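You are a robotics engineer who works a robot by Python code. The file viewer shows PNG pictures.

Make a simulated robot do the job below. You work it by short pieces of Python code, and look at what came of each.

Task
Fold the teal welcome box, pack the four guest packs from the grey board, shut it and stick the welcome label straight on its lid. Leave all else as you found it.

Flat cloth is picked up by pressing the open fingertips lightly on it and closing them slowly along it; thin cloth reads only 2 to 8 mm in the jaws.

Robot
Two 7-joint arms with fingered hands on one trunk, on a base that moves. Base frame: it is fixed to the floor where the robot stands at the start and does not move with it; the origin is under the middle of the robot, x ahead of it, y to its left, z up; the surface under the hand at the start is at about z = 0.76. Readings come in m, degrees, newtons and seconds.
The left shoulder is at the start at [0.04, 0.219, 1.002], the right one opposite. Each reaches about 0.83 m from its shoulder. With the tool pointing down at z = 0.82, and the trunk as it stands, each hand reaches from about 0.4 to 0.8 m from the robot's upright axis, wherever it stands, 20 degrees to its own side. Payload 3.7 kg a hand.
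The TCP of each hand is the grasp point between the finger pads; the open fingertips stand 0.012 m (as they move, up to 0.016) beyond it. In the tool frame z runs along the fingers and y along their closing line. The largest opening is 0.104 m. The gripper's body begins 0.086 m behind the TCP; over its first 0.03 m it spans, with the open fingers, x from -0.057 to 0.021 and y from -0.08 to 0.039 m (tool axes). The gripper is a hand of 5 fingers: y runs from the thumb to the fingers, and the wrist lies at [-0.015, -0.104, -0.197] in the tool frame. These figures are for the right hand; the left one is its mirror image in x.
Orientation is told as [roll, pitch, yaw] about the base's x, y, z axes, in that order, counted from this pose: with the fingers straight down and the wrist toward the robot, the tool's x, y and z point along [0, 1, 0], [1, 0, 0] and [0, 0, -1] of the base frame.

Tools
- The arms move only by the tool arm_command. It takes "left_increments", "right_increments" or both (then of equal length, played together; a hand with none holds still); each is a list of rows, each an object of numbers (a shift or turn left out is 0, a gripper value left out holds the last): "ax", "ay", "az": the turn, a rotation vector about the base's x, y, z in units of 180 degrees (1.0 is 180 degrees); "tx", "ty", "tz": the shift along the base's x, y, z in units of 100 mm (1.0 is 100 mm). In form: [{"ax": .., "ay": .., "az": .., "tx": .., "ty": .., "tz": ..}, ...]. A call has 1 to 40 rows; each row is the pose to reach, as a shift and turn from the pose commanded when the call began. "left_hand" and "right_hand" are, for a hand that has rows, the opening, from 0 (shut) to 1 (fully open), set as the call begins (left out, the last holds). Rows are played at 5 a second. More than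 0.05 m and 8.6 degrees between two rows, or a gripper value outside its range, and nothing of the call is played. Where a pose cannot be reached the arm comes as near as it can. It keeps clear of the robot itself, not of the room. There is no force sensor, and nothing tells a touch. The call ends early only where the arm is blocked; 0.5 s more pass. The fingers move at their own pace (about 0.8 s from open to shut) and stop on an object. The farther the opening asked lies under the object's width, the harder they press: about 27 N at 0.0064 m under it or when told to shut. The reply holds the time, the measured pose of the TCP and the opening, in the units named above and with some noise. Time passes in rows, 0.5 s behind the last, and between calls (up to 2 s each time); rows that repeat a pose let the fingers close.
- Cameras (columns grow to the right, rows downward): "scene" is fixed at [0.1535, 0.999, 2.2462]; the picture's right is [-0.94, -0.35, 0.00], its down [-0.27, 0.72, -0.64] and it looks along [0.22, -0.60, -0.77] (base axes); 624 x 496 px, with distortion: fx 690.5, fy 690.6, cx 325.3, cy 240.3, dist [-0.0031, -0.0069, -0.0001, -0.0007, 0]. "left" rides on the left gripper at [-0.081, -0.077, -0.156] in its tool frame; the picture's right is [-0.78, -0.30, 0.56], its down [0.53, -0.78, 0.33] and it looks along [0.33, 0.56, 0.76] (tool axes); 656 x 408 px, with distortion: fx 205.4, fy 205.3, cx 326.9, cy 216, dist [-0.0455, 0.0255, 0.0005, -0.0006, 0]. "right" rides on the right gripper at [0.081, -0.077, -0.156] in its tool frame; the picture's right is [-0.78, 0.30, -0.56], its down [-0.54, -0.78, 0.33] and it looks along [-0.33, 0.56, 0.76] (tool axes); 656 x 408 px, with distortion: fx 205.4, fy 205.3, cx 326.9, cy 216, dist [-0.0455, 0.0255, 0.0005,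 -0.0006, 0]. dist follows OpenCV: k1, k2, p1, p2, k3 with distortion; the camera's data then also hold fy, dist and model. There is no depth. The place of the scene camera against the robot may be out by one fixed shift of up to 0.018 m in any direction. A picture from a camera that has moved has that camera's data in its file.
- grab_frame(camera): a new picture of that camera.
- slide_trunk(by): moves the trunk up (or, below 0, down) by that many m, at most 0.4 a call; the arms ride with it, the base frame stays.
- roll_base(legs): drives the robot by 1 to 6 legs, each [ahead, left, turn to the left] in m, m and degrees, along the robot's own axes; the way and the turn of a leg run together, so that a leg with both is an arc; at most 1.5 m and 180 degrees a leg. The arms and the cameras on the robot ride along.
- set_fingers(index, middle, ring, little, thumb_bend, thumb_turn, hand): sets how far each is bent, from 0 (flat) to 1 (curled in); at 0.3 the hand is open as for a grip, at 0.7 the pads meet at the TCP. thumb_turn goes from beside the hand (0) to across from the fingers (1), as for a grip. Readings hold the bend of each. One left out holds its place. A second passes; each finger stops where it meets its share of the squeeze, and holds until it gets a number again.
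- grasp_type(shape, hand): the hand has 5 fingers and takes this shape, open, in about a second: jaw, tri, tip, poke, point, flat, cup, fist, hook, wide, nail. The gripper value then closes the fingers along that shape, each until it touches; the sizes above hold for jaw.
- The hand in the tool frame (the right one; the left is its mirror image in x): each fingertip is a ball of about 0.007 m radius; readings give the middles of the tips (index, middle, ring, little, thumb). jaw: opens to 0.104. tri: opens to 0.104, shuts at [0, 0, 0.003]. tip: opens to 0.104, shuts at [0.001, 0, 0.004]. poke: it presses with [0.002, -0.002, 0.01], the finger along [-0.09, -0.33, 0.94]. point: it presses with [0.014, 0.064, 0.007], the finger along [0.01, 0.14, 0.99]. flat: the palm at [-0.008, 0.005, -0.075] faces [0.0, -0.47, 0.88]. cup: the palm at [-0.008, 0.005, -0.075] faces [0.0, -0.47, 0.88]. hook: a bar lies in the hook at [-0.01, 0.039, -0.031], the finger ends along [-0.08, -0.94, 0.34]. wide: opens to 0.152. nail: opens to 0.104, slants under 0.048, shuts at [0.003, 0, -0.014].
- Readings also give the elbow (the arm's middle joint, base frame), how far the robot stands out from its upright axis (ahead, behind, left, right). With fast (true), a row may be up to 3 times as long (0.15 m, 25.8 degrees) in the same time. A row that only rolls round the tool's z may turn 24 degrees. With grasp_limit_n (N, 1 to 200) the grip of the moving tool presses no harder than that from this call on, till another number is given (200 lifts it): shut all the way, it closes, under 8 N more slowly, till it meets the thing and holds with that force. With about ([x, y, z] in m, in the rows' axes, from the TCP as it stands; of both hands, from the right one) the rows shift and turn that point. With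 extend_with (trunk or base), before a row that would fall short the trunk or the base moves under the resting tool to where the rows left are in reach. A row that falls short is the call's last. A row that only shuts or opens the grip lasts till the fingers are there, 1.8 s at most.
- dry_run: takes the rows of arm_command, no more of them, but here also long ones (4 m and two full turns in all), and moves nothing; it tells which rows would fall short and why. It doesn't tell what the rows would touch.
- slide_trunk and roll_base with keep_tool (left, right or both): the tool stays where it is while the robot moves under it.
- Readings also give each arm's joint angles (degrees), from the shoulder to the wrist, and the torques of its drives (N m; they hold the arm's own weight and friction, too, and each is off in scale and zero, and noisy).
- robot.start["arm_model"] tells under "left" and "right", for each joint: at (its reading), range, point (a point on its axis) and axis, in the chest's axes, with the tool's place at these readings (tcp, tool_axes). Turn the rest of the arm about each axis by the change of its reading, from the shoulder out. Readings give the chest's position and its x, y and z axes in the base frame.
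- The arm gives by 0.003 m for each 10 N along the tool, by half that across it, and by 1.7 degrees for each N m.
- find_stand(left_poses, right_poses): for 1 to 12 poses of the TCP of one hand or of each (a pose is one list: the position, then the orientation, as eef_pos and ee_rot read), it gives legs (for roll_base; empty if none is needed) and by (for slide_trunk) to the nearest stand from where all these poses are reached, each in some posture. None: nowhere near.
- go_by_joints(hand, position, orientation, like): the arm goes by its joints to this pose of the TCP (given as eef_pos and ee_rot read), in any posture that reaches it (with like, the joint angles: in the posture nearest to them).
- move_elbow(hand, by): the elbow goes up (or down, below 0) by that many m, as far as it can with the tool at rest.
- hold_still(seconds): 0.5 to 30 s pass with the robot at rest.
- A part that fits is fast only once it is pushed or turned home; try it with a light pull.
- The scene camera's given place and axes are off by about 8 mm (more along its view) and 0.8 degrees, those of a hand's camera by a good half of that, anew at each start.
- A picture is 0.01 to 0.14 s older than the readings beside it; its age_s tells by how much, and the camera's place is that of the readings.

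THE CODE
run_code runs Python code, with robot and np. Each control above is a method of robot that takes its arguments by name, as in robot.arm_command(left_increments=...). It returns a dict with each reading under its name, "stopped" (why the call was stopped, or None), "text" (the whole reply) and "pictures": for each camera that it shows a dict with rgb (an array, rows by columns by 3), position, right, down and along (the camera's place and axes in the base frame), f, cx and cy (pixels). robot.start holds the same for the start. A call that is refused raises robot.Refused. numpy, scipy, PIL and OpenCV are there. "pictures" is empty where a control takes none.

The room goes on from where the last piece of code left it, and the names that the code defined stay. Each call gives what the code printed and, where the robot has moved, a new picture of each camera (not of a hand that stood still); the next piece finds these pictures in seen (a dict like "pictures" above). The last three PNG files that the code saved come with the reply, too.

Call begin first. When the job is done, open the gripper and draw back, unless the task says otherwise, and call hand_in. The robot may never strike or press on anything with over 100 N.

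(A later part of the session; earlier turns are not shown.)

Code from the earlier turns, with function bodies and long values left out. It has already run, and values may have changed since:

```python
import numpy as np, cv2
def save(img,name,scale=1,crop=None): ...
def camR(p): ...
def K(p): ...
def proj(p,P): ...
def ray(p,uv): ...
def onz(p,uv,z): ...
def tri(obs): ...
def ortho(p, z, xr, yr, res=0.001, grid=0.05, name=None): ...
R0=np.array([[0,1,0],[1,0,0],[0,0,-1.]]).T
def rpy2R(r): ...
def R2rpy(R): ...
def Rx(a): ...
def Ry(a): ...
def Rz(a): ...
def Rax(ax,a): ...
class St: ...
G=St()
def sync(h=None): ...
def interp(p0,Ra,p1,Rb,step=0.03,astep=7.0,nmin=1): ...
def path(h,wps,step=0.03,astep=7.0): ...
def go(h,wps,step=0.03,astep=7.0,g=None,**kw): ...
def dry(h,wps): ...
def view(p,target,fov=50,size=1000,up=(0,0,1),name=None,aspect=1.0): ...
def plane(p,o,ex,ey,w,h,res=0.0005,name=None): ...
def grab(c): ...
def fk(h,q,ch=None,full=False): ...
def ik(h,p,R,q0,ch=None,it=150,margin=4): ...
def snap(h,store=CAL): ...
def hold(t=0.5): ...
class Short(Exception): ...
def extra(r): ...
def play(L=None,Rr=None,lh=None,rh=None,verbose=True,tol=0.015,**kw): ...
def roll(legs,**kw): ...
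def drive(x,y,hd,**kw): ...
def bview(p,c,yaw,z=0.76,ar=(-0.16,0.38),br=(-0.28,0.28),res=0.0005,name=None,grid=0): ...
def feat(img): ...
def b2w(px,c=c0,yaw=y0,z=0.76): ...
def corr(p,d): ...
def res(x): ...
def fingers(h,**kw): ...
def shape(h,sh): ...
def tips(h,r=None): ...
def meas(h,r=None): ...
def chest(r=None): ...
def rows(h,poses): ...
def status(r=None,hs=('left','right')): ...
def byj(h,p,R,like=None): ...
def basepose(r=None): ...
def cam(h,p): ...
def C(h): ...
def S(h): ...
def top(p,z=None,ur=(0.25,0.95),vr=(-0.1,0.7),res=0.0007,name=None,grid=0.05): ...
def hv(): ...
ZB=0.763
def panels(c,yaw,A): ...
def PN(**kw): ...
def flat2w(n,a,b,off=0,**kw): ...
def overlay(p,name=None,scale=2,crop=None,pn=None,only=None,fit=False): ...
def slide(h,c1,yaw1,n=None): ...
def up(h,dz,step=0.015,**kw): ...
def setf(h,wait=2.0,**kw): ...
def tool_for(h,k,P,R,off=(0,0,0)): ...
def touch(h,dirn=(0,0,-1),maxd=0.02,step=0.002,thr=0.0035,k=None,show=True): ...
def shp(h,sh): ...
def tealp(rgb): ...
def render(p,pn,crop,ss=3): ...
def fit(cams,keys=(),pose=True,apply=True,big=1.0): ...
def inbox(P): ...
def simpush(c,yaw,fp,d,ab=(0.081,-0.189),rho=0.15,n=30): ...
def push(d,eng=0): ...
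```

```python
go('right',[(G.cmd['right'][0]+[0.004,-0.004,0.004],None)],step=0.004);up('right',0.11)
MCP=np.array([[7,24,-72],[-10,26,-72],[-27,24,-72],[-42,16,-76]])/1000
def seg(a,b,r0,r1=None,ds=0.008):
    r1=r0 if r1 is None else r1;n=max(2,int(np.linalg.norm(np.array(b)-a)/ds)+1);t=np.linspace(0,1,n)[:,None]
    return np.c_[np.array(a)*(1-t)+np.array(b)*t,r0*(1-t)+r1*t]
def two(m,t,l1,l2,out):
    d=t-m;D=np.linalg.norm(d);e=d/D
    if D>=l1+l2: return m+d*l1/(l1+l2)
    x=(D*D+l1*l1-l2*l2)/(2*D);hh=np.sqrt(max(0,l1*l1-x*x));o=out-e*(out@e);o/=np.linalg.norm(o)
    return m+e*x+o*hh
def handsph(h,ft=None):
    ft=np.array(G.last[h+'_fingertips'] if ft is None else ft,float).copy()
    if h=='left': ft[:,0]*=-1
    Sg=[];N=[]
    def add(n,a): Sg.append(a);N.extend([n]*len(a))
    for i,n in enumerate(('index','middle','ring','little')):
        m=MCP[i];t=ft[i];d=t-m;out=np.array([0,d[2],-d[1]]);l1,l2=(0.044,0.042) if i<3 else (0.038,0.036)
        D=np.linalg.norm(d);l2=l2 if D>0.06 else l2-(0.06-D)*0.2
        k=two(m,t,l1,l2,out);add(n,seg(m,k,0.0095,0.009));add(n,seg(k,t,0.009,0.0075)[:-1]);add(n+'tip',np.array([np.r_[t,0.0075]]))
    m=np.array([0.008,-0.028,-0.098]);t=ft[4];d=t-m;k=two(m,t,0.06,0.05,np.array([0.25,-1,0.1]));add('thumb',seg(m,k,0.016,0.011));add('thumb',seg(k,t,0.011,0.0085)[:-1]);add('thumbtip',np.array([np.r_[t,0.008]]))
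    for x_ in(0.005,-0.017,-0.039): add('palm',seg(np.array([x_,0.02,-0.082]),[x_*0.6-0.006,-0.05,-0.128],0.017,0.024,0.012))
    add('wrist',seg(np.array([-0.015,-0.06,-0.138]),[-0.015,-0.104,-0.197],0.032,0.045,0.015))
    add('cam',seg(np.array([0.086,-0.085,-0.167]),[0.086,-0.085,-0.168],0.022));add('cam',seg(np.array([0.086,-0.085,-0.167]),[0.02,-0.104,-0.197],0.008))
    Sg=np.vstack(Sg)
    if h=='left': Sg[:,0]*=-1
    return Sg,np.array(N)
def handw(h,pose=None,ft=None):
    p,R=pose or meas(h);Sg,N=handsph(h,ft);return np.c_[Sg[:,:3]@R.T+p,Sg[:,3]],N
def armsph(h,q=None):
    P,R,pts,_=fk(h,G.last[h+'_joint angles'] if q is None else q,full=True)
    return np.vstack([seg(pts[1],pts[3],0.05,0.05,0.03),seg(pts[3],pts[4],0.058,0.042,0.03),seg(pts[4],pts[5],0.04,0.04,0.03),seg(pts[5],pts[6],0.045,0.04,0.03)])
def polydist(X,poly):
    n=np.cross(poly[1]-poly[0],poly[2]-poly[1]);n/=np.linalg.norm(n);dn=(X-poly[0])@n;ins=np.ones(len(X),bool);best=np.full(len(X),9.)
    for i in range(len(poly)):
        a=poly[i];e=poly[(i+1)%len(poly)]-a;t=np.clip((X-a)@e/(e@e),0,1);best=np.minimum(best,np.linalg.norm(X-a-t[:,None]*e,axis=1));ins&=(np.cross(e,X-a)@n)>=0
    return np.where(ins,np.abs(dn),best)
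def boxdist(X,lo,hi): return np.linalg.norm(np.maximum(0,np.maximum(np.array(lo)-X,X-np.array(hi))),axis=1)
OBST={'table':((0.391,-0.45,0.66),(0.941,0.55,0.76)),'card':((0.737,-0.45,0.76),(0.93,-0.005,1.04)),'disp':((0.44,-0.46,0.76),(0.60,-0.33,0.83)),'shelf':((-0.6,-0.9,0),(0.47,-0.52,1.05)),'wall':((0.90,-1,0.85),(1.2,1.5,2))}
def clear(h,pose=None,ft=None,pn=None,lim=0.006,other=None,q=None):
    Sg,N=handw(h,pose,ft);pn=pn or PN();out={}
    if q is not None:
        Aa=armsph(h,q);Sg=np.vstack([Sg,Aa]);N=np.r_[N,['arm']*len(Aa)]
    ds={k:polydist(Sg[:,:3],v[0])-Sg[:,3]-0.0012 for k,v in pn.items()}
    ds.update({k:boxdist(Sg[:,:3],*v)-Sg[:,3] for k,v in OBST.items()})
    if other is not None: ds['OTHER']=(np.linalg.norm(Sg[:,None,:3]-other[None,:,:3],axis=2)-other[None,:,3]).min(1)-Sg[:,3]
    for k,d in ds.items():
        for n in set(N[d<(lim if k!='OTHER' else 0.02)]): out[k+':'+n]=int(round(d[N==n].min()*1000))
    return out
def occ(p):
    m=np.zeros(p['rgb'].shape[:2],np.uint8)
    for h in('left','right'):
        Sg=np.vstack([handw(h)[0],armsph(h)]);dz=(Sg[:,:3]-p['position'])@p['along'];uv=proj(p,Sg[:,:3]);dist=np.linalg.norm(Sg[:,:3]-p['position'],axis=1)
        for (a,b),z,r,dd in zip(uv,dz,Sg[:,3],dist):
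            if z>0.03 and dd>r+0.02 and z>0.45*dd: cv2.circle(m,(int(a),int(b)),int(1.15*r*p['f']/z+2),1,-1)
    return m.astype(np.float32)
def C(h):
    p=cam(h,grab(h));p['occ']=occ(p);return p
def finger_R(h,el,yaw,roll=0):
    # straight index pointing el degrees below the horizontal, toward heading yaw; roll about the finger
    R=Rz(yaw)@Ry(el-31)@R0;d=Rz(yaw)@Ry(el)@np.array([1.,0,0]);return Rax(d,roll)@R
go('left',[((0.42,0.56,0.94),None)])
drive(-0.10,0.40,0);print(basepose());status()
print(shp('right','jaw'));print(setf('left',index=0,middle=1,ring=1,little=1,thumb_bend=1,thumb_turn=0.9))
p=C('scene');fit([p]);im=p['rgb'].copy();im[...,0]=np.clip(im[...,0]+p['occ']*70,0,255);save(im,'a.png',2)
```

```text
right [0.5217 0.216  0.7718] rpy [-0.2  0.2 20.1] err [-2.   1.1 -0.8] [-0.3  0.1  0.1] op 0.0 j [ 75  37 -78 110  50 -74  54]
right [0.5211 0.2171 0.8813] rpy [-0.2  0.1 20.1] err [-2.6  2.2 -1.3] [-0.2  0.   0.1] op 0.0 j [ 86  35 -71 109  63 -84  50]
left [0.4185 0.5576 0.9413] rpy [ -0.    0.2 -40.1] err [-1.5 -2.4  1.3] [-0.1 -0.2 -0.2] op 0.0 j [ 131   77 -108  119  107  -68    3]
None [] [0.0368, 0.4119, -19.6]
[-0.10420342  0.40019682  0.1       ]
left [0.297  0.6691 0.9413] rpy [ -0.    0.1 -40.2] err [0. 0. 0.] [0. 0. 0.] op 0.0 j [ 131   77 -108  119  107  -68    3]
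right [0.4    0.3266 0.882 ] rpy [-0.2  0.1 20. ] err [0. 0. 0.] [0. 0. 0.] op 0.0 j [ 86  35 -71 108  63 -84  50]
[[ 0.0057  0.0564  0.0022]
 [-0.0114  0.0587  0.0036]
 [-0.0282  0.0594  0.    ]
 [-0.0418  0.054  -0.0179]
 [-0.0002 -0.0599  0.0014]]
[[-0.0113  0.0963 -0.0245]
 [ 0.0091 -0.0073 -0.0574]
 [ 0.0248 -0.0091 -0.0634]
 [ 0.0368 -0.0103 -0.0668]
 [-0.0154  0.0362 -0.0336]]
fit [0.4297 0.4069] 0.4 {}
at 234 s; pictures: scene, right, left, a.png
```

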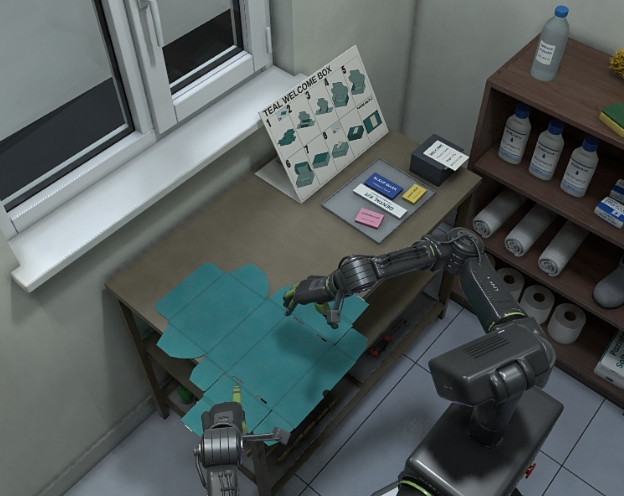

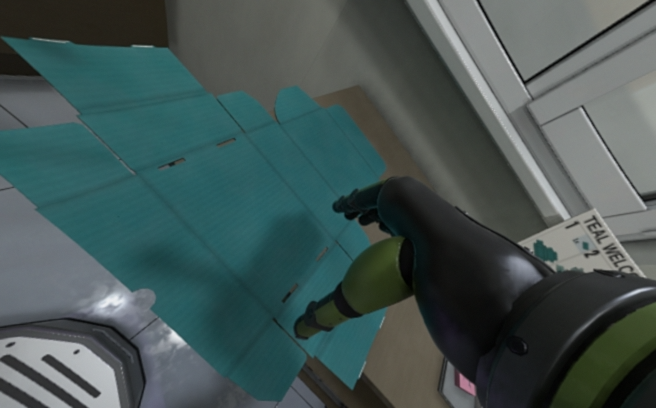

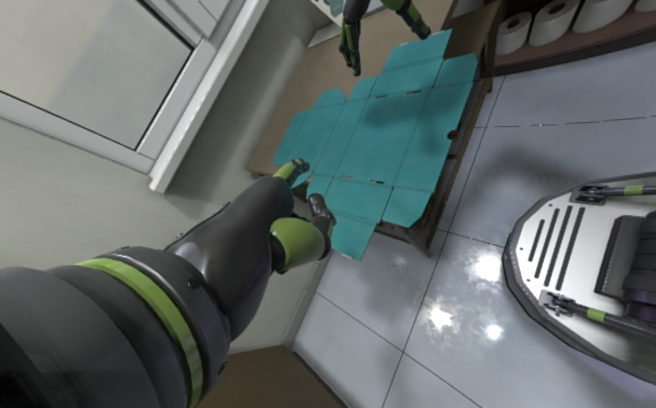

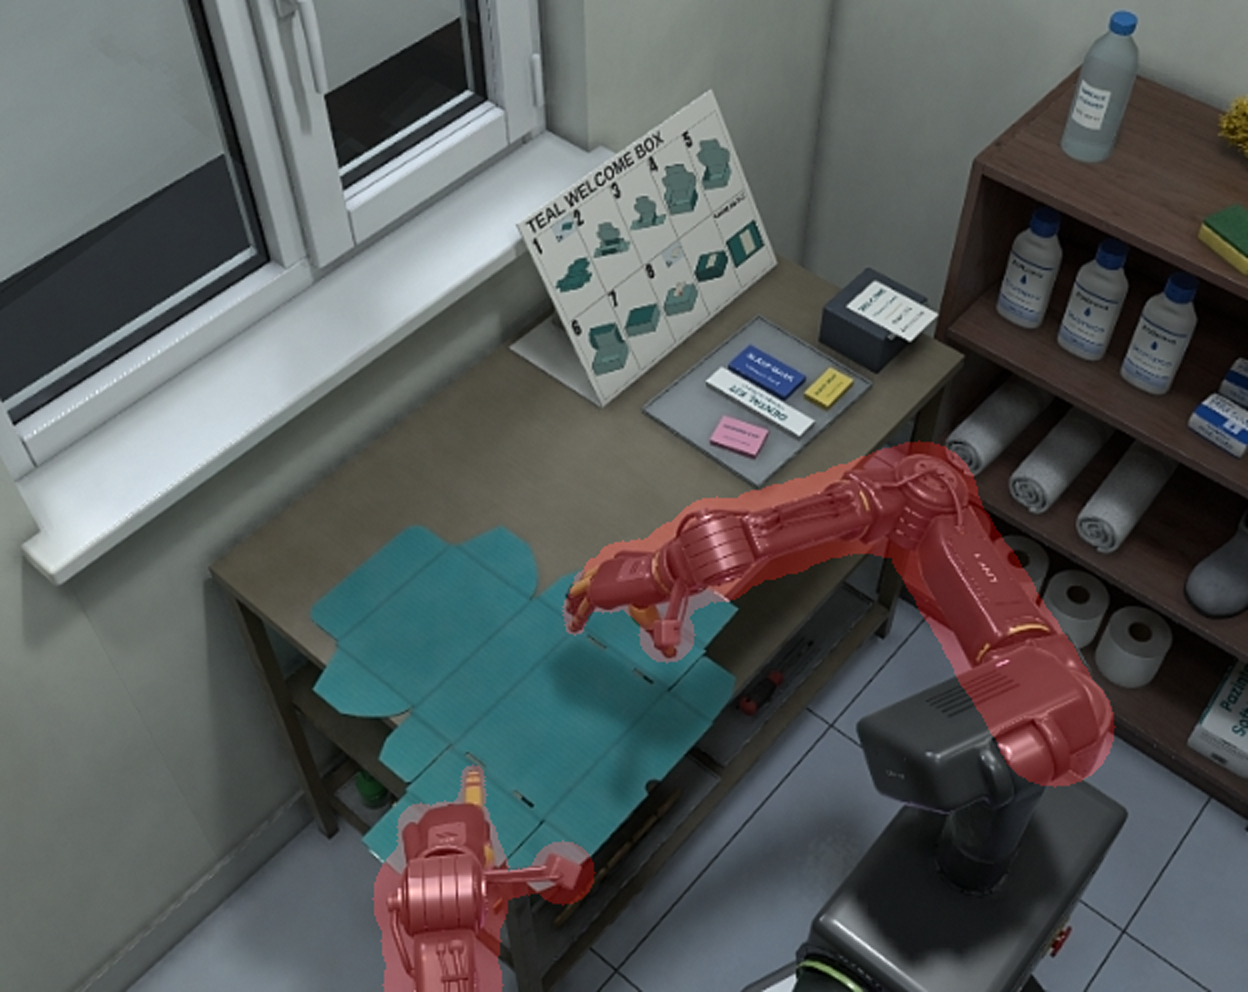

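```python
def dryp(L=None,Rr=None):
    a={}
    for h,P in(('left',L),('right',Rr)):
        if P:
            k=max(1,int(np.ceil(len(P)/40)));Q=P[::-1][::k][::-1];a[h+'_increments']=rows(h,Q)
    r=robot.dry_run(**a);t=[l for l in r['text'].split('\n') if 'fingertips at' not in l];print('DRY',t);return 'every row is in reach' in r['text']
def tipposes(h,pts,Rs,k=0):
    if isinstance(Rs,np.ndarray) and Rs.ndim==2: Rs=[Rs]*len(pts)
    return [(tool_for(h,k,P,R),R) for P,R in zip(pts,Rs)]
def check(h,poses,states=None,other=None,lim=0.004,every=1,q=None):
    q=np.array(G.last[h+'_joint angles'] if q is None else q)
    for i,ps in enumerate(poses):
        q,e=ik(h,ps[0],ps[1],q)
        if i%every==0 or i==len(poses)-1 or e>0.002:
            print(i,states[i] if states else '','IK%.3f'%e if e>0.002 else '',np.round(q).astype(int),clear(h,ps,pn=PN(**states[i]) if states else None,lim=lim,other=other,q=q))
    return q
def B3(a,b,z): return np.r_[G.c,ZB]+Rz(G.yaw)@np.array([a,b,z])/1000
Rh=rpy2R([0,0,80+G.yaw]);Ph=B3(10,0,9)
oth=handw('right',(Ph,Rh))[0]
print(clear('right',(Ph,Rh),pn=PN(F=130)))
dry('right',[(Ph+[0,0,0.1],Rh),(Ph,Rh)])
for yw,el in((-50,0),(-60,10)):
    Rl=finger_R('left',el,yw)
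    ths=list(range(-10,131,20))
    Pp=tipposes('left',[flat2w('F',-134,25,-9,F=t) for t in ths],Rl)
    print(yw,el);check('left',Pp,[dict(F=max(t,0)) for t in ths],oth)
```

```text
{'base:middletip': -2, 'base:middle': 6, 'base:indextip': -1, 'base:ringtip': 1, 'base:thumbtip': -1, 'F:thumb': 6, 'table:middletip': 1, 'table:indextip': 2, 'table:ringtip': 5, 'table:thumbtip': 3}
every row is in reach
right fingertips at the last pose, as now bent (base frame): [[0.574, 0.288, 0.769], [0.59, 0.281, 0.768], [0.605, 0.273, 0.772], [0.614, 0.261, 0.79], [0.522, 0.183, 0.77]]
-50 0
0 {'F': 0}  [ 42  65 -86 128 -26 -19  80] {'F:palm': 3, 'eFL:palm': -5}
1 {'F': 10}  [ 46  66 -89 131 -21 -21  77] {'F:palm': 3, 'F:indextip': 0, 'F:index': 1, 'eFL:little': 3, 'eFL:palm': -4}
2 {'F': 30}  [ 52  67 -91 134 -15 -21  75] {'F:indextip': 0, 'F:index': 2, 'eFL:palm': 0}
3 {'F': 50}  [ 58  68 -94 134  -8 -21  72] {'F:indextip': 0, 'F:index': 4}
4 {'F': 70}  [ 64  67 -96 133  -2 -20  70] {'F:indextip': 0}
5 {'F': 90}  [ 69  65 -97 130   3 -19  68] {'F:indextip': 0}
6 {'F': 110}  [ 71  63 -98 126   5 -17  67] {'F:indextip': 0}
7 {'F': 130}  [ 72  61 -99 121   6 -14  67] {'base:ring': 2, 'F:ring': -10, 'F:middle': -3, 'F:indextip': 0, 'F:little': 2, 'eFL:ring': -7, 'eFL:little': -9, 'oL:ring': 3}
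-60 10
0 {'F': 0}  [  70   65 -106  126   32  -13   33] {'F:ring': -5, 'F:palm': -7, 'F:middle': -4, 'F:index': 0, 'eFL:ring': -10, 'eFL:middle': -1, 'eFL:little': -11, 'eFL:palm': -11}
1 {'F': 10}  [  75   66 -108  129   35  -14   33] {'F:ring': -5, 'F:middle': -1, 'F:indextip': 0, 'F:palm': 1, 'F:index': -5, 'eFL:ring': -10, 'eFL:middle': 3, 'eFL:little': -10, 'eFL:littletip': 3, 'eFL:palm': -2}
2 {'F': 30}  [  82   67 -111  130   41  -15   30] {'F:palm': 1, 'F:ring': -4, 'F:indextip': 0, 'F:index': 0, 'eFL:ring': -5, 'eFL:little': -10, 'eFL:palm': -4}
3 {'F': 50}  [  89   66 -115  130   48  -14   27] {'F:palm': 2, 'F:ring': -2, 'F:indextip': 0, 'F:index': 2, 'eFL:ring': -1, 'eFL:little': -7, 'eFL:palm': -5}
4 {'F': 70}  [  96   64 -120  128   56  -13   24] {'F:palm': 3, 'F:ring': 3, 'F:indextip': 0, 'F:index': 3, 'eFL:ring': 3, 'eFL:little': -4, 'eFL:palm': -3}
5 {'F': 90}  [ 103   60 -125  124   63   -9   19] {'F:indextip': 0, 'F:index': 4, 'eFL:little': -1, 'eFL:palm': 1}
6 {'F': 110}  [ 108   55 -132  119   71   -4   16] {'F:ring': 0, 'F:indextip': 0, 'eFL:ring': -1, 'eFL:little': -4}
7 {'F': 130}  [ 113   49 -140  114   74    4   16] {'F:ring': -6, 'F:middle': -2, 'F:indextip': 0, 'eFL:ring': -10, 'eFL:middle': 4, 'eFL:little': -10}
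at 234 s; pictures: scene
```

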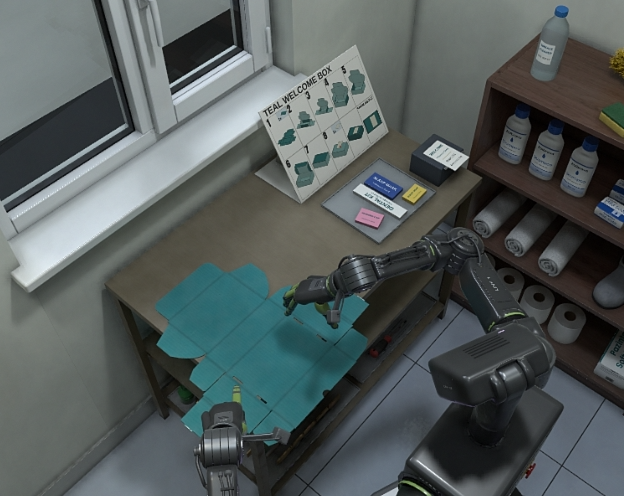

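```python
drive(-0.165,0.39,0);print(basepose())
Rh=rpy2R([0,0,75+G.yaw]);Ph=B3(14,0,11.5)
P=path('right',[(Ph+[0,0,0.1],Rh),(Ph+[0,0,0.004],Rh,0.015)])
if dryp(Rr=P):
    play(Rr=P);touch('right',step=0.002,thr=0.004)
oth=handw('right')[0]
ths=list(range(-20,131,10))
def RF(t): return finger_R('left',np.interp(t,[0,80,130],[0,0,20]),-30)
PF=tipposes('left',[flat2w('F',-134,25,-9,F=t) for t in ths],[RF(t) for t in ths])
check('left',PF,[dict(F=max(t,0)) for t in ths],oth,every=3)
st=PF[0][0]
P=path('left',[(st+[-0.04,0.05,0.13],finger_R('left',10,-30)),(st+[-0.045,0.03,0],PF[0][1]),(st,None)])
check('left',P,None,oth,every=4,lim=0.015)
dryp(L=P+PF)
```

```text
None [] [-0.0194, 0.4198, -19.9]
[-0.15977712  0.38868969 -0.2       ]
DRY ['every row is in reach']
right [0.4417 0.4081 0.7778] rpy [ 0.1  0.  75.5] err [-2.   1.1 -0.7] [0.  0.1 0.1] op 0.1014 j [ 77   9 -67  51  90 -69 -40]
0.002 [ 0.  -0.  -0.  -0.1 -0. ] [0.7752 0.7738 0.7773 0.7952 0.776 ] [17.38, -1.36, 5.11, 3.52, 0.53, 0.67, -0.05]
0.004 [-1.7 -1.7 -1.7 -1.8 -1.7] [0.7715 0.7701 0.7736 0.7915 0.7723] [16.84, -0.94, 4.91, 4.0, 0.5, 0.62, -0.06]
0.006 [ 0.1 -0.2  0.1  0.1 -0.3] [0.7713 0.7696 0.7735 0.7913 0.7717] [15.61, -0.85, 4.26, 4.05, 0.34, 0.31, -0.1]
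0.008 [2.  2.9 2.2 2.2 0.6] [0.7712 0.7707 0.7735 0.7914 0.7706] [14.51, -1.4, 3.79, 3.76, 0.41, 0.11, 0.01]
0.01 [4.4 5.3 4.6 4.6 2. ] [0.7716 0.7711 0.7739 0.7918 0.77  ] [13.13, -1.78, 2.82, 3.14, 0.23, 0.03, -0.08]
0 {'F': 0}  [  58   53 -107  126  -30  -51   98] {}
3 {'F': 10}  [  61   54 -107  132  -25  -54   94] {'F:indextip': 0, 'F:index': 1}
6 {'F': 40}  [  66   55 -106  135  -18  -54   91] {'F:indextip': 0}
9 {'F': 70}  [  71   55 -104  134  -11  -51   89] {'F:indextip': 0}
12 {'F': 100}  [  83   53 -106  130   12  -49   81] {'F:indextip': 0}
15 {'F': 130}  [  96   48 -110  122   40  -47   68] {'F:indextip': 0}
0   [ 129   78 -110  125  101  -61   10] {}
3  IK0.004 [ 116   78 -112  140   70  -47   37] {}
4  IK0.017 [ 85  77 -85 140  61 -48  40] {}
5  IK0.028 [ 33  63 -33 140  54 -61  31] {}
6  IK0.036 [  9  22  -3 140  42 -87   1] {}
7  IK0.031 [  1  -5   9 140  34 -92 -26] {}
8  IK0.021 [ -6 -19  15 140  32 -88 -44] {}
9  IK0.007 [-15 -19  12 140  33 -77 -47] {}
12   [-20 -19   8 130  37 -61 -56] {}
13   [-16 -19   5 126  33 -59 -53] {}
DRY ['left hand would fall short: row 5, 6, 7, 8, 9, 10, 11, 12 (row 5: joint 4 at its end (1 is at the shoulder); short by 0.011 m and 1.0 degrees; another posture of the arm reaches the last pose; with extend_with the robot looks for a place from which the rows are in reach)']
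at 242 s; pictures: scene, right, left
```

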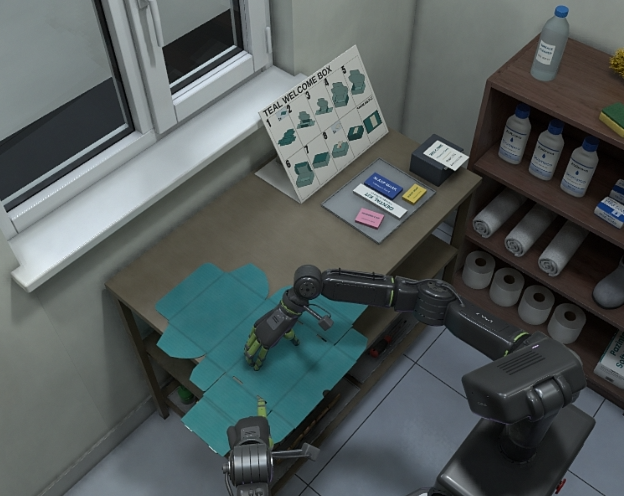

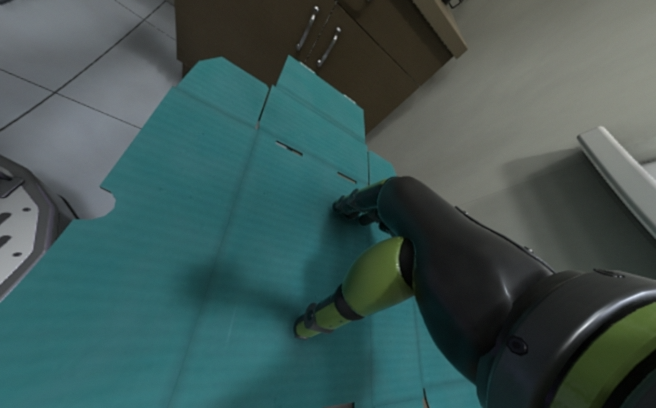

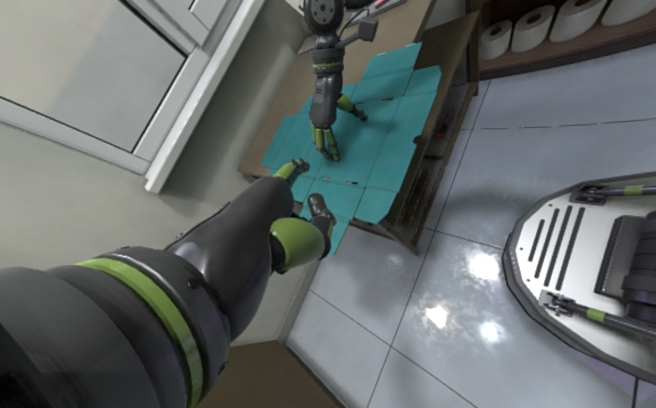

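```python
print(st)
P=path('left',[((0.20,0.77,0.86),rpy2R([0,0,-30])),((0.17,0.72,0.69),finger_R('left',10,-30)),((0.165,0.56,0.685),PF[0][1]),(st+[-0.015,0,0],None),(st,None)])
check('left',P,None,oth,every=4,lim=0.015)
if dryp(L=P+PF):
    play(L=P);print(inbox(tips('left')[0]))
    play(L=PF[1:12]);G.A['F']=90
    print(inbox(tips('left')[0]),G.last['left_fingertips'][0]);status()
    overlay(C('right'),'a.png');overlay(C('scene'),'b.png',fit=True)
```

```text
[0.24736324 0.47584851 0.66242279]
0   [ 131   81 -109  121  104  -68    3] {}
4   [ 128  100 -112  122   97  -70   -7] {}
8   [ 121  116 -132  131   84  -39  -17] {}
12   [  97  101 -143  134  -39  -12   99] {}
16   [  79   71 -142  140  -52  -52  113] {}
20   [  76   46 -132  129  -34  -62  113] {}
21   [  77   45 -131  126  -33  -60  114] {}
DRY ['every row is in reach']
left [0.2462 0.4771 0.6615] rpy [ -0.1 -31.  -29.7] err [-1.2  1.3 -0.9] [-0.1  0.   0.2] op 0.046 j [-14  13 -14 127  24 -43 -15]
[[-128.2   26.6  -30.9]]
left [0.2842 0.4781 0.7542] rpy [  0.2 -27.2 -30.6] err [-3.4 -0.4 -2.3] [ 0.1 -0.3 -0.5] op 0.0446 j [  6  14 -14 132  24 -69  -3]
[[-90.1  21.7  53.7]] [-0.0148, 0.0936, -0.0222]
left [0.2842 0.4781 0.7542] rpy [  0.2 -27.2 -30.6] err [-3.4 -0.4 -2.3] [ 0.1 -0.3 -0.5] op 0.0446 j [  6  14 -14 132  24 -69  -3]
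right [0.445  0.4083 0.7752] rpy [-0.1 -1.  75.1] err [1.3 1.3 6.7] [ 0.9 -0.4 -0.3] op 0.0959 j [ 77  10 -67  51  91 -67 -41]
at 255 s; pictures: scene, left, a.png, b.png
```

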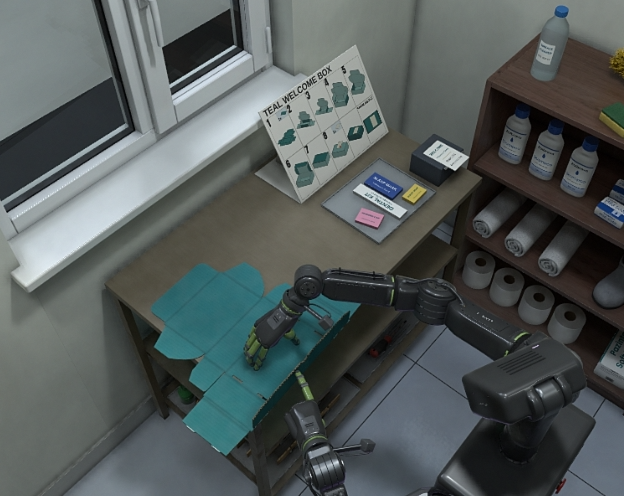

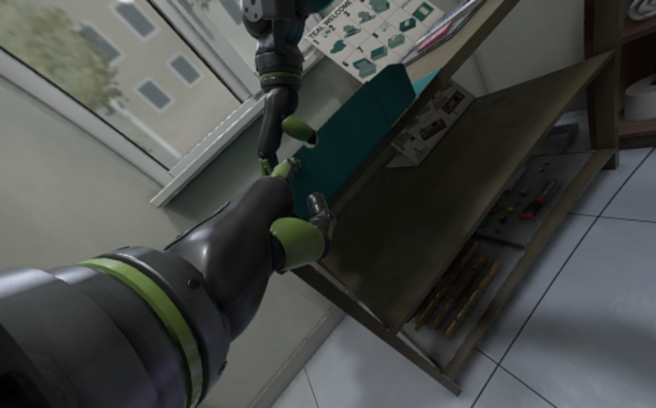

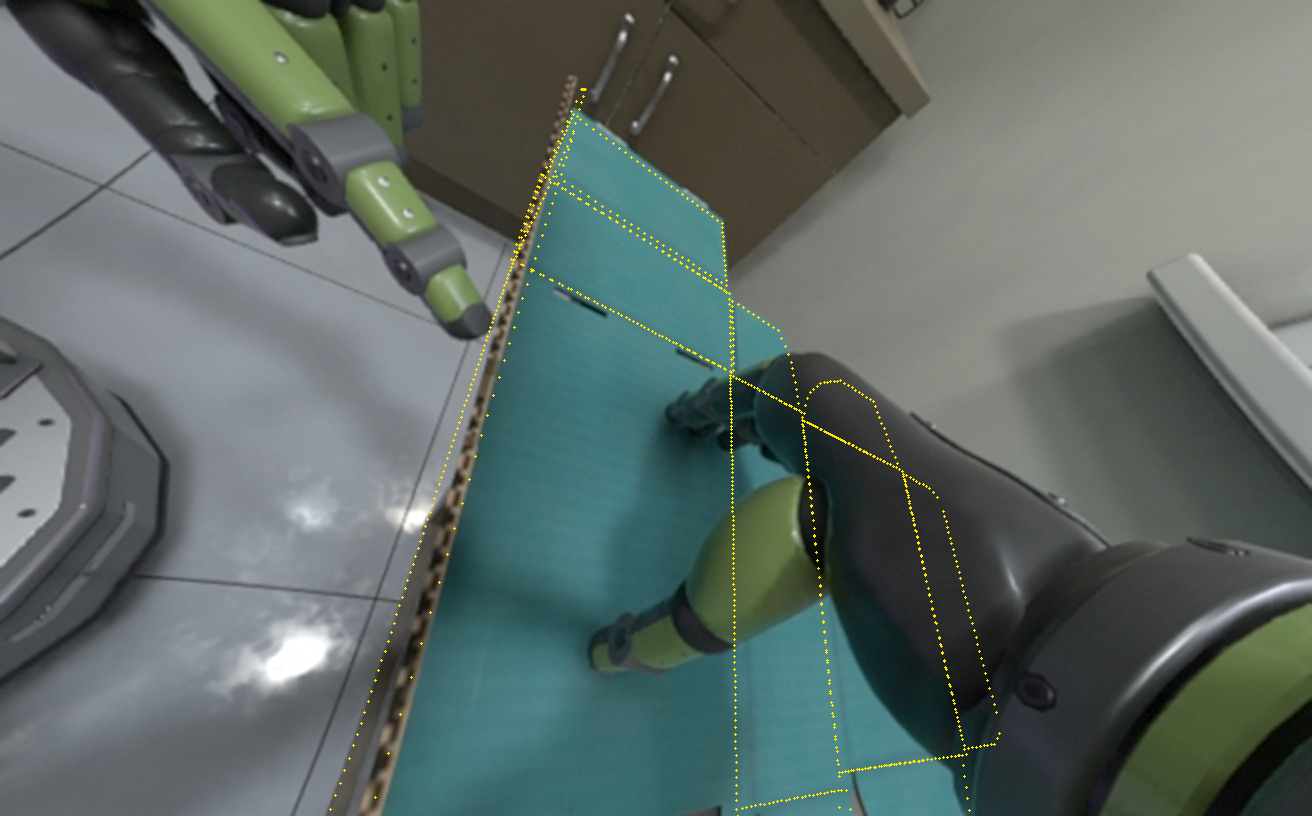

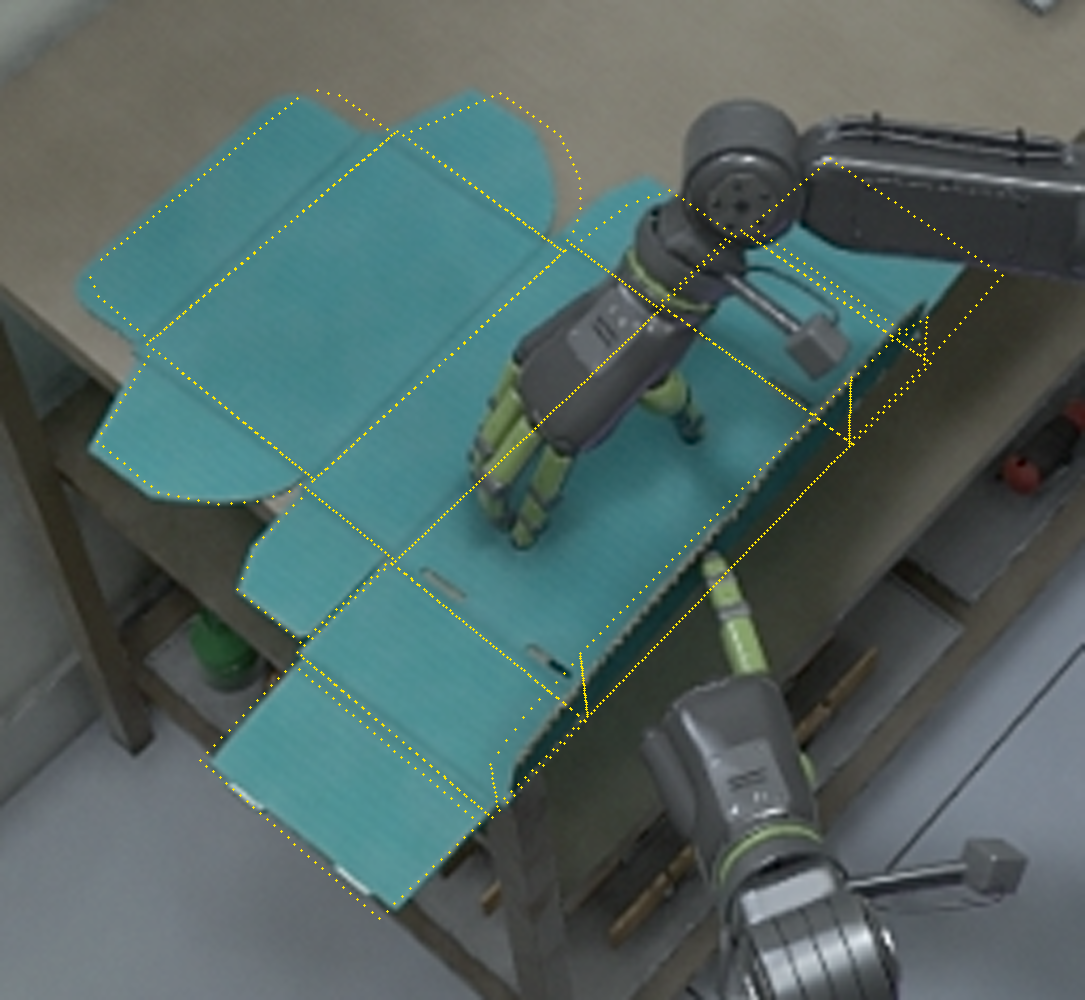

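```python
def cams(*hs): return [C(h) for h in (hs or ('scene','left','right'))]
G.A['F']=80
fit(cams(),['F'])
print(G.last['left_joint torques'],G.last['right_fingertips'],tips('right'))
play(L=path('left',[(G.cmd['left'][0]+[-0.05,0.01,-0.02],None)],0.008))
G.A['F']=55
cs=cams();fit(cs,['F'],big=2);status()
print(inbox(tips('left')[0]),G.last['left_fingertips'][0])
overlay(cs[2],'a.png');overlay(cs[0],'b.png',fit=True);overlay(cs[1],'c.png');
```

```text
fit [0.4377 0.4054] 2.9 {'F': np.float64(78.2)}
[9.48, 1.55, 1.91, 6.53, -0.43, 1.88, 0.35] [[0.0057, 0.0564, 0.0022], [-0.0124, 0.0581, 0.0055], [-0.0282, 0.0594, 0.0], [-0.0428, 0.0568, -0.0189], [0.0007, -0.0566, 0.002]] [[0.45401275 0.46430517 0.77397471]
 [0.47196142 0.4613473  0.77073647]
 [0.48753028 0.45844995 0.77628588]
 [0.5008541  0.45187291 0.79516308]
 [0.42979177 0.35383221 0.77221128]]
left [0.236  0.4876 0.7361] rpy [ -0.2 -27.  -29.9] err [-1.6 -0.9 -0.4] [-0.2  0.1  0. ] op 0.0464 j [ -6  16 -13 140  22 -64  -3]
fit [0.4408 0.404 ] 3.1 {'F': np.float64(50.1)}
left [0.236  0.4876 0.7361] rpy [ -0.2 -27.  -29.9] err [-1.6 -0.9 -0.4] [-0.2  0.1  0. ] op 0.0464 j [ -6  16 -13 140  22 -64  -3]
right [0.4433 0.4094 0.7718] rpy [-0.2 -1.  75.2] err [-0.4  2.4  3.3] [ 0.9 -0.4 -0.2] op 0.0963 j [ 77  10 -67  51  91 -67 -41]
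[[-143.5   44.7   39. ]] [-0.011, 0.0963, -0.0248]
at 263 s; pictures: scene, right, left, a.png, b.png, c.png
```

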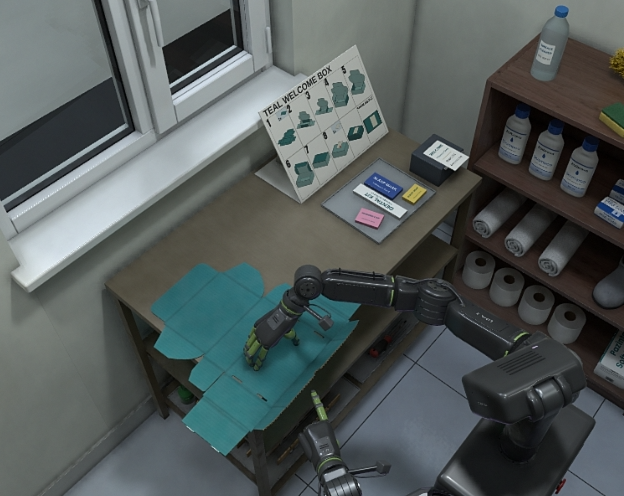

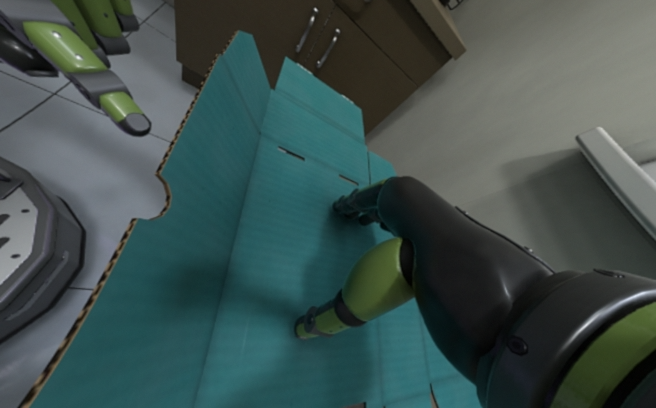

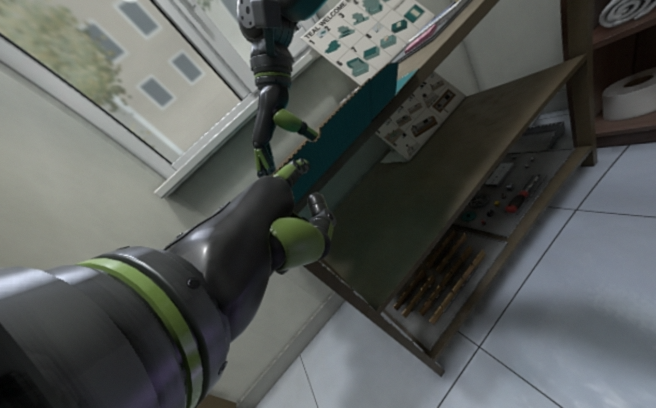

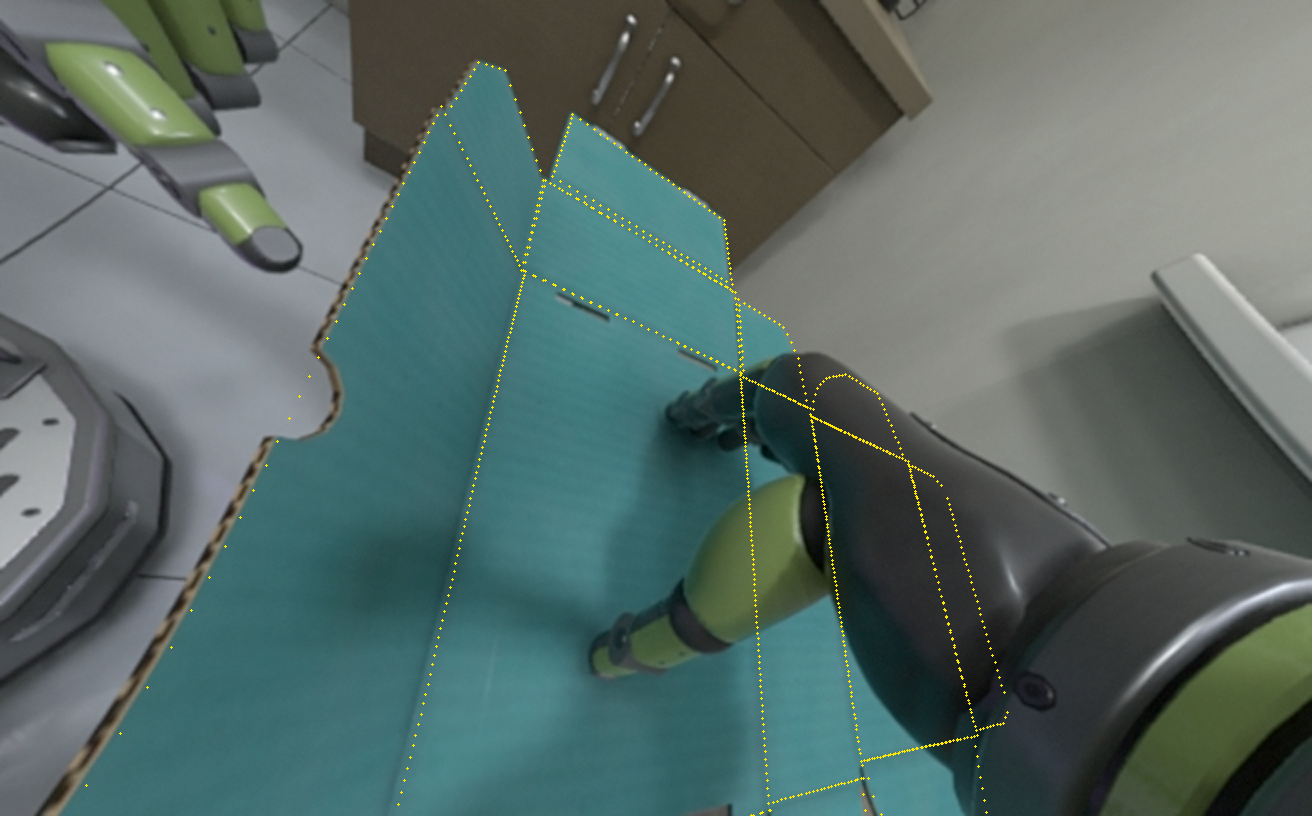

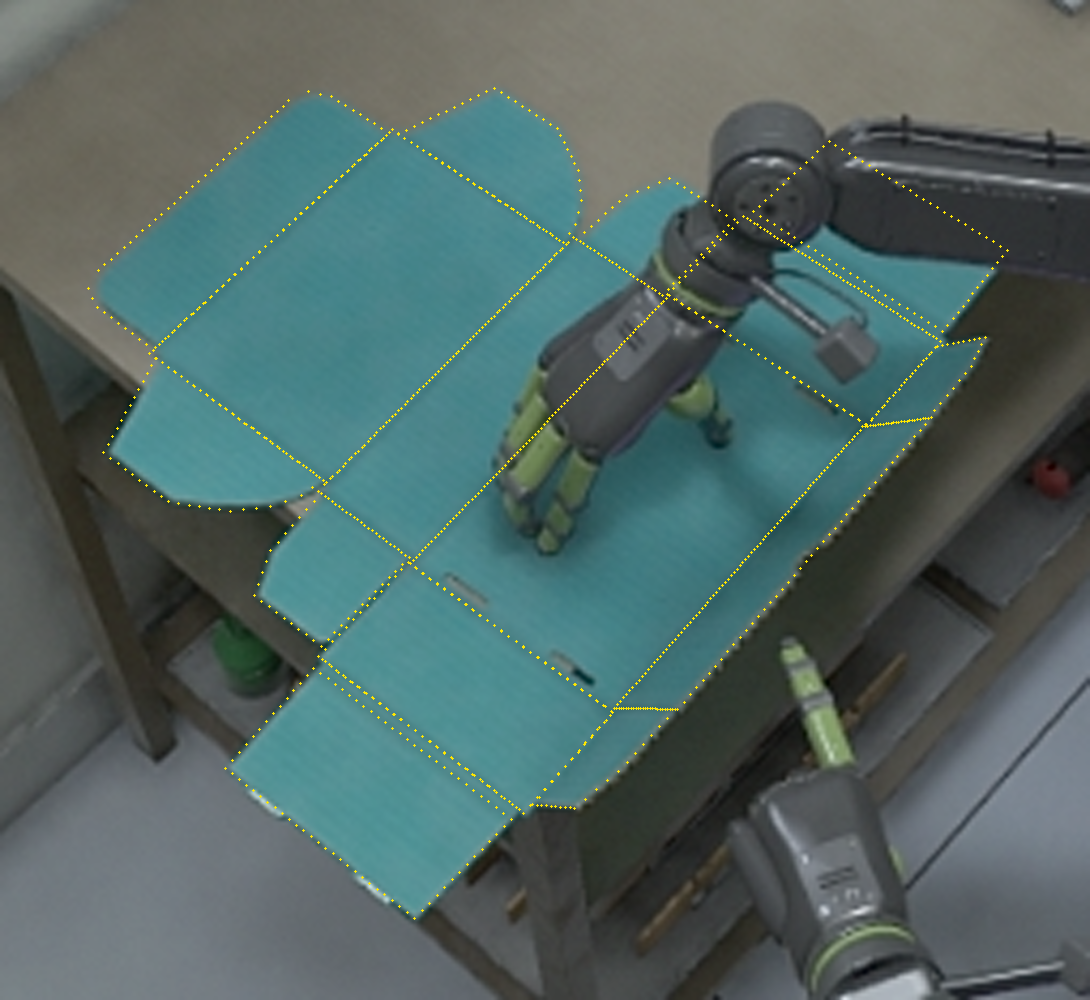

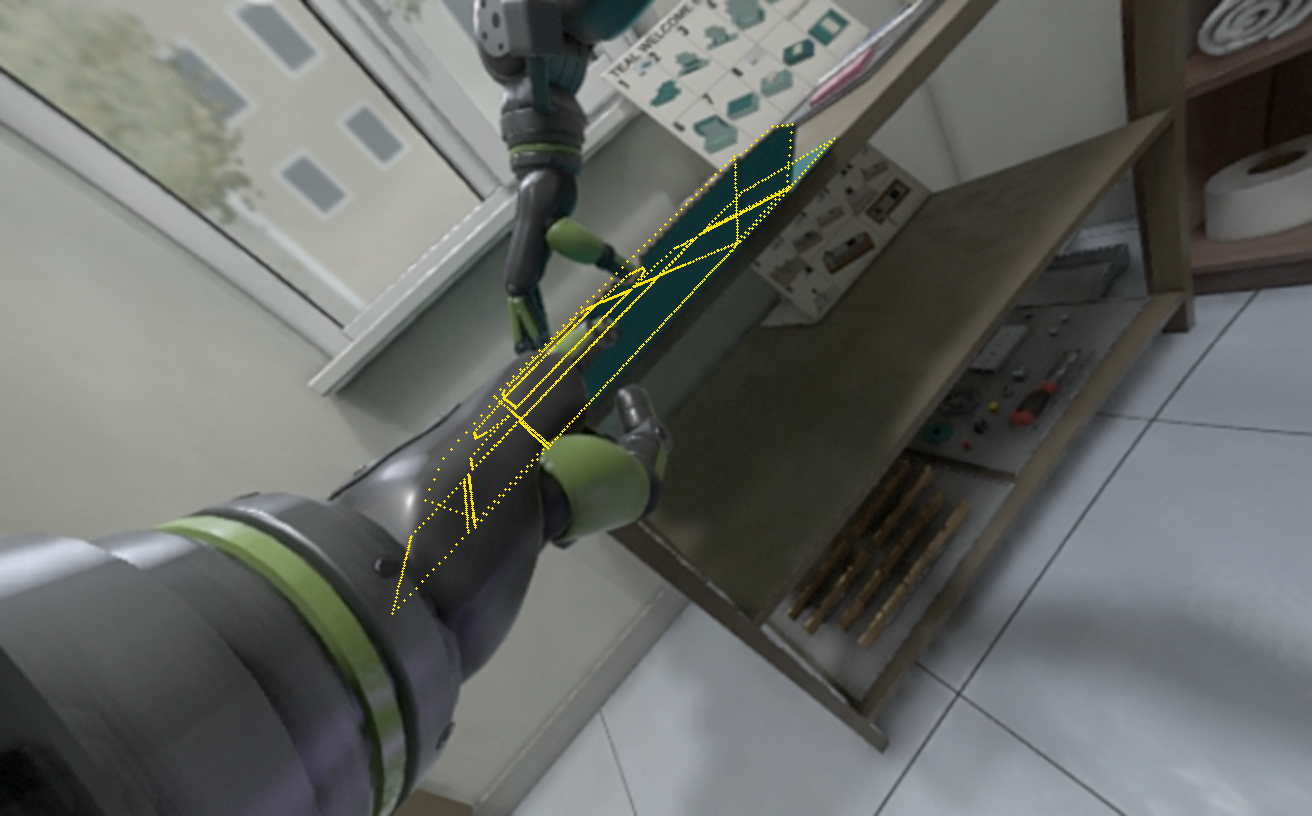

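```python
print(G.last['left_joint torques'])
up('right',0.05)
go('left',[(G.cmd['left'][0]+[-0.02,0.03,0.0],None)]) if False else None
go('left',[((0.225,0.60,0.83),finger_R('left',25,-30))])
drive(-0.125,0.39,0);print(basepose())
print(setf('left',index=0.02,middle=0.0,ring=1,little=1,thumb_bend=1,thumb_turn=0.9))
fit(cams(),['F'])
Rh=rpy2R([0,0,85+G.yaw]);Ph=B3(24,0,11.5)
print(clear('right',(Ph,Rh),pn=PN(F=135)))
P=path('right',[(Ph+[0,0,0.04],Rh),(Ph+[0,0,0.003],Rh,0.015)])
if dryp(Rr=P):
    play(Rr=P);touch('right',step=0.0025,thr=0.008)
oth=handw('right')[0]
ths=list(range(40,131,6))
def RF(t): return finger_R('left',np.interp(t,[50,80,130],[12,20,45]),-15)
PF=tipposes('left',[flat2w('F',-136,30,-9,F=t) for t in ths],[RF(t) for t in ths],k=1)
P=path('left',[(PF[0][0]+[-0.01,0.02,0],PF[0][1]),PF[0]])
check('left',PF,[dict(F=max(t,50)) for t in ths],oth,every=3)
dryp(L=P+PF)
```

```text
[5.13, 1.03, 0.38, 7.38, 0.09, 1.13, 0.09]
right [0.4415 0.4064 0.8167] rpy [ 0.1  0.1 75.5] err [-2.2 -0.5 -1.8] [-0.1  0.1  0.1] op 0.0963 j [ 81   9 -66  52  91 -72 -38]
left [0.2226 0.6022 0.8289] rpy [  0.1  -6.1 -29.9] err [-2.4  2.2 -1.1] [ 0.  -0.1  0.1] op 0.0463 j [  24   37    0  139   57 -103   13]
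None [] [0.0111, 0.4122, -19.8]
[-0.12850034  0.39181592 -0.1       ]
[[-0.0129  0.0939 -0.0218]
 [ 0.0096  0.106  -0.0193]
 [ 0.0248 -0.0091 -0.0634]
 [ 0.0368 -0.0103 -0.0668]
 [-0.0154  0.0362 -0.0336]]
fit [0.4384 0.4053] 3.1 {'F': np.float64(52.8)}
{'base:middletip': -1, 'base:indextip': 2, 'base:ringtip': 4, 'base:thumbtip': 2, 'table:middletip': 3, 'table:indextip': 5, 'table:thumbtip': 5}
DRY ['every row is in reach']
right [0.4631 0.406  0.7755] rpy [-0.1 -0.2 88. ] err [ 0.7 -0.7 -2. ] [ 0.2 -0.1 -0.1] op 0.0963 j [ 77   8 -64  48  94 -76 -55]
0.0025 [0.9 0.9 0.9 0.9 0.7] [0.7722 0.77   0.7745 0.7934 0.7725] [16.37, -1.14, 4.42, 3.75, 0.51, 0.48, -0.05]
0.005 [3.1 3.1 3.1 3.1 2.7] [0.7719 0.7697 0.7742 0.7931 0.772 ] [15.28, -1.89, 3.63, 3.15, 0.35, 0.42, -0.04]
0.0075 [6.2 7.4 6.3 6.3 5.5] [0.7725 0.7716 0.7748 0.7937 0.7723] [13.35, -1.08, 2.59, 2.85, -0.05, 0.31, -0.11]
0.01 [8.8 9.7 9.1 9.2 7.4] [0.7726 0.7713 0.7752 0.7942 0.7717] [12.2, -1.2, 1.81, 2.89, -0.4, 0.36, -0.09]
0 {'F': 50} IK0.027 [ 15  18 -54 140 -15 -95  40] {}
1 {'F': 50} IK0.027 [ 20  20 -56 140 -12 -97  43] {}
2 {'F': 52} IK0.026 [  24   21  -56  140   -8 -100   45] {'F:middletip': 0}
3 {'F': 58} IK0.025 [  28   21  -56  140   -2 -103   47] {'F:middletip': 0}
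4 {'F': 64} IK0.022 [  31   21  -54  140    3 -105   47] {'F:middletip': 0}
5 {'F': 70} IK0.018 [  33   20  -52  140    6 -107   47] {'F:middletip': 0}
6 {'F': 76} IK0.013 [  34   20  -50  140    9 -108   46] {'F:middletip': 0}
7 {'F': 82} IK0.007 [  35   20  -48  140   13 -110   46] {'F:middletip': 0}
9 {'F': 94}  [  47   24  -52  137   28 -111   56] {'F:middletip': 0}
12 {'F': 112}  [  58   25  -53  127   44 -111   58] {'F:middletip': 0}
15 {'F': 130}  [  64   23  -54  116   55 -111   56] {'F:middletip': 0}
DRY ['left hand would fall short: row 2, 3, 4, 5, 6, 7, 8, 9, 10, 11, 12, 13, 14, 15 (row 2: joint 4 at its end (1 is at the shoulder); short by 0.027 m and 3.0 degrees; another posture of the arm reaches the last pose; with extend_with the robot looks for a place from which the rows are in reach)']
at 288 s; pictures: scene, right, left
```

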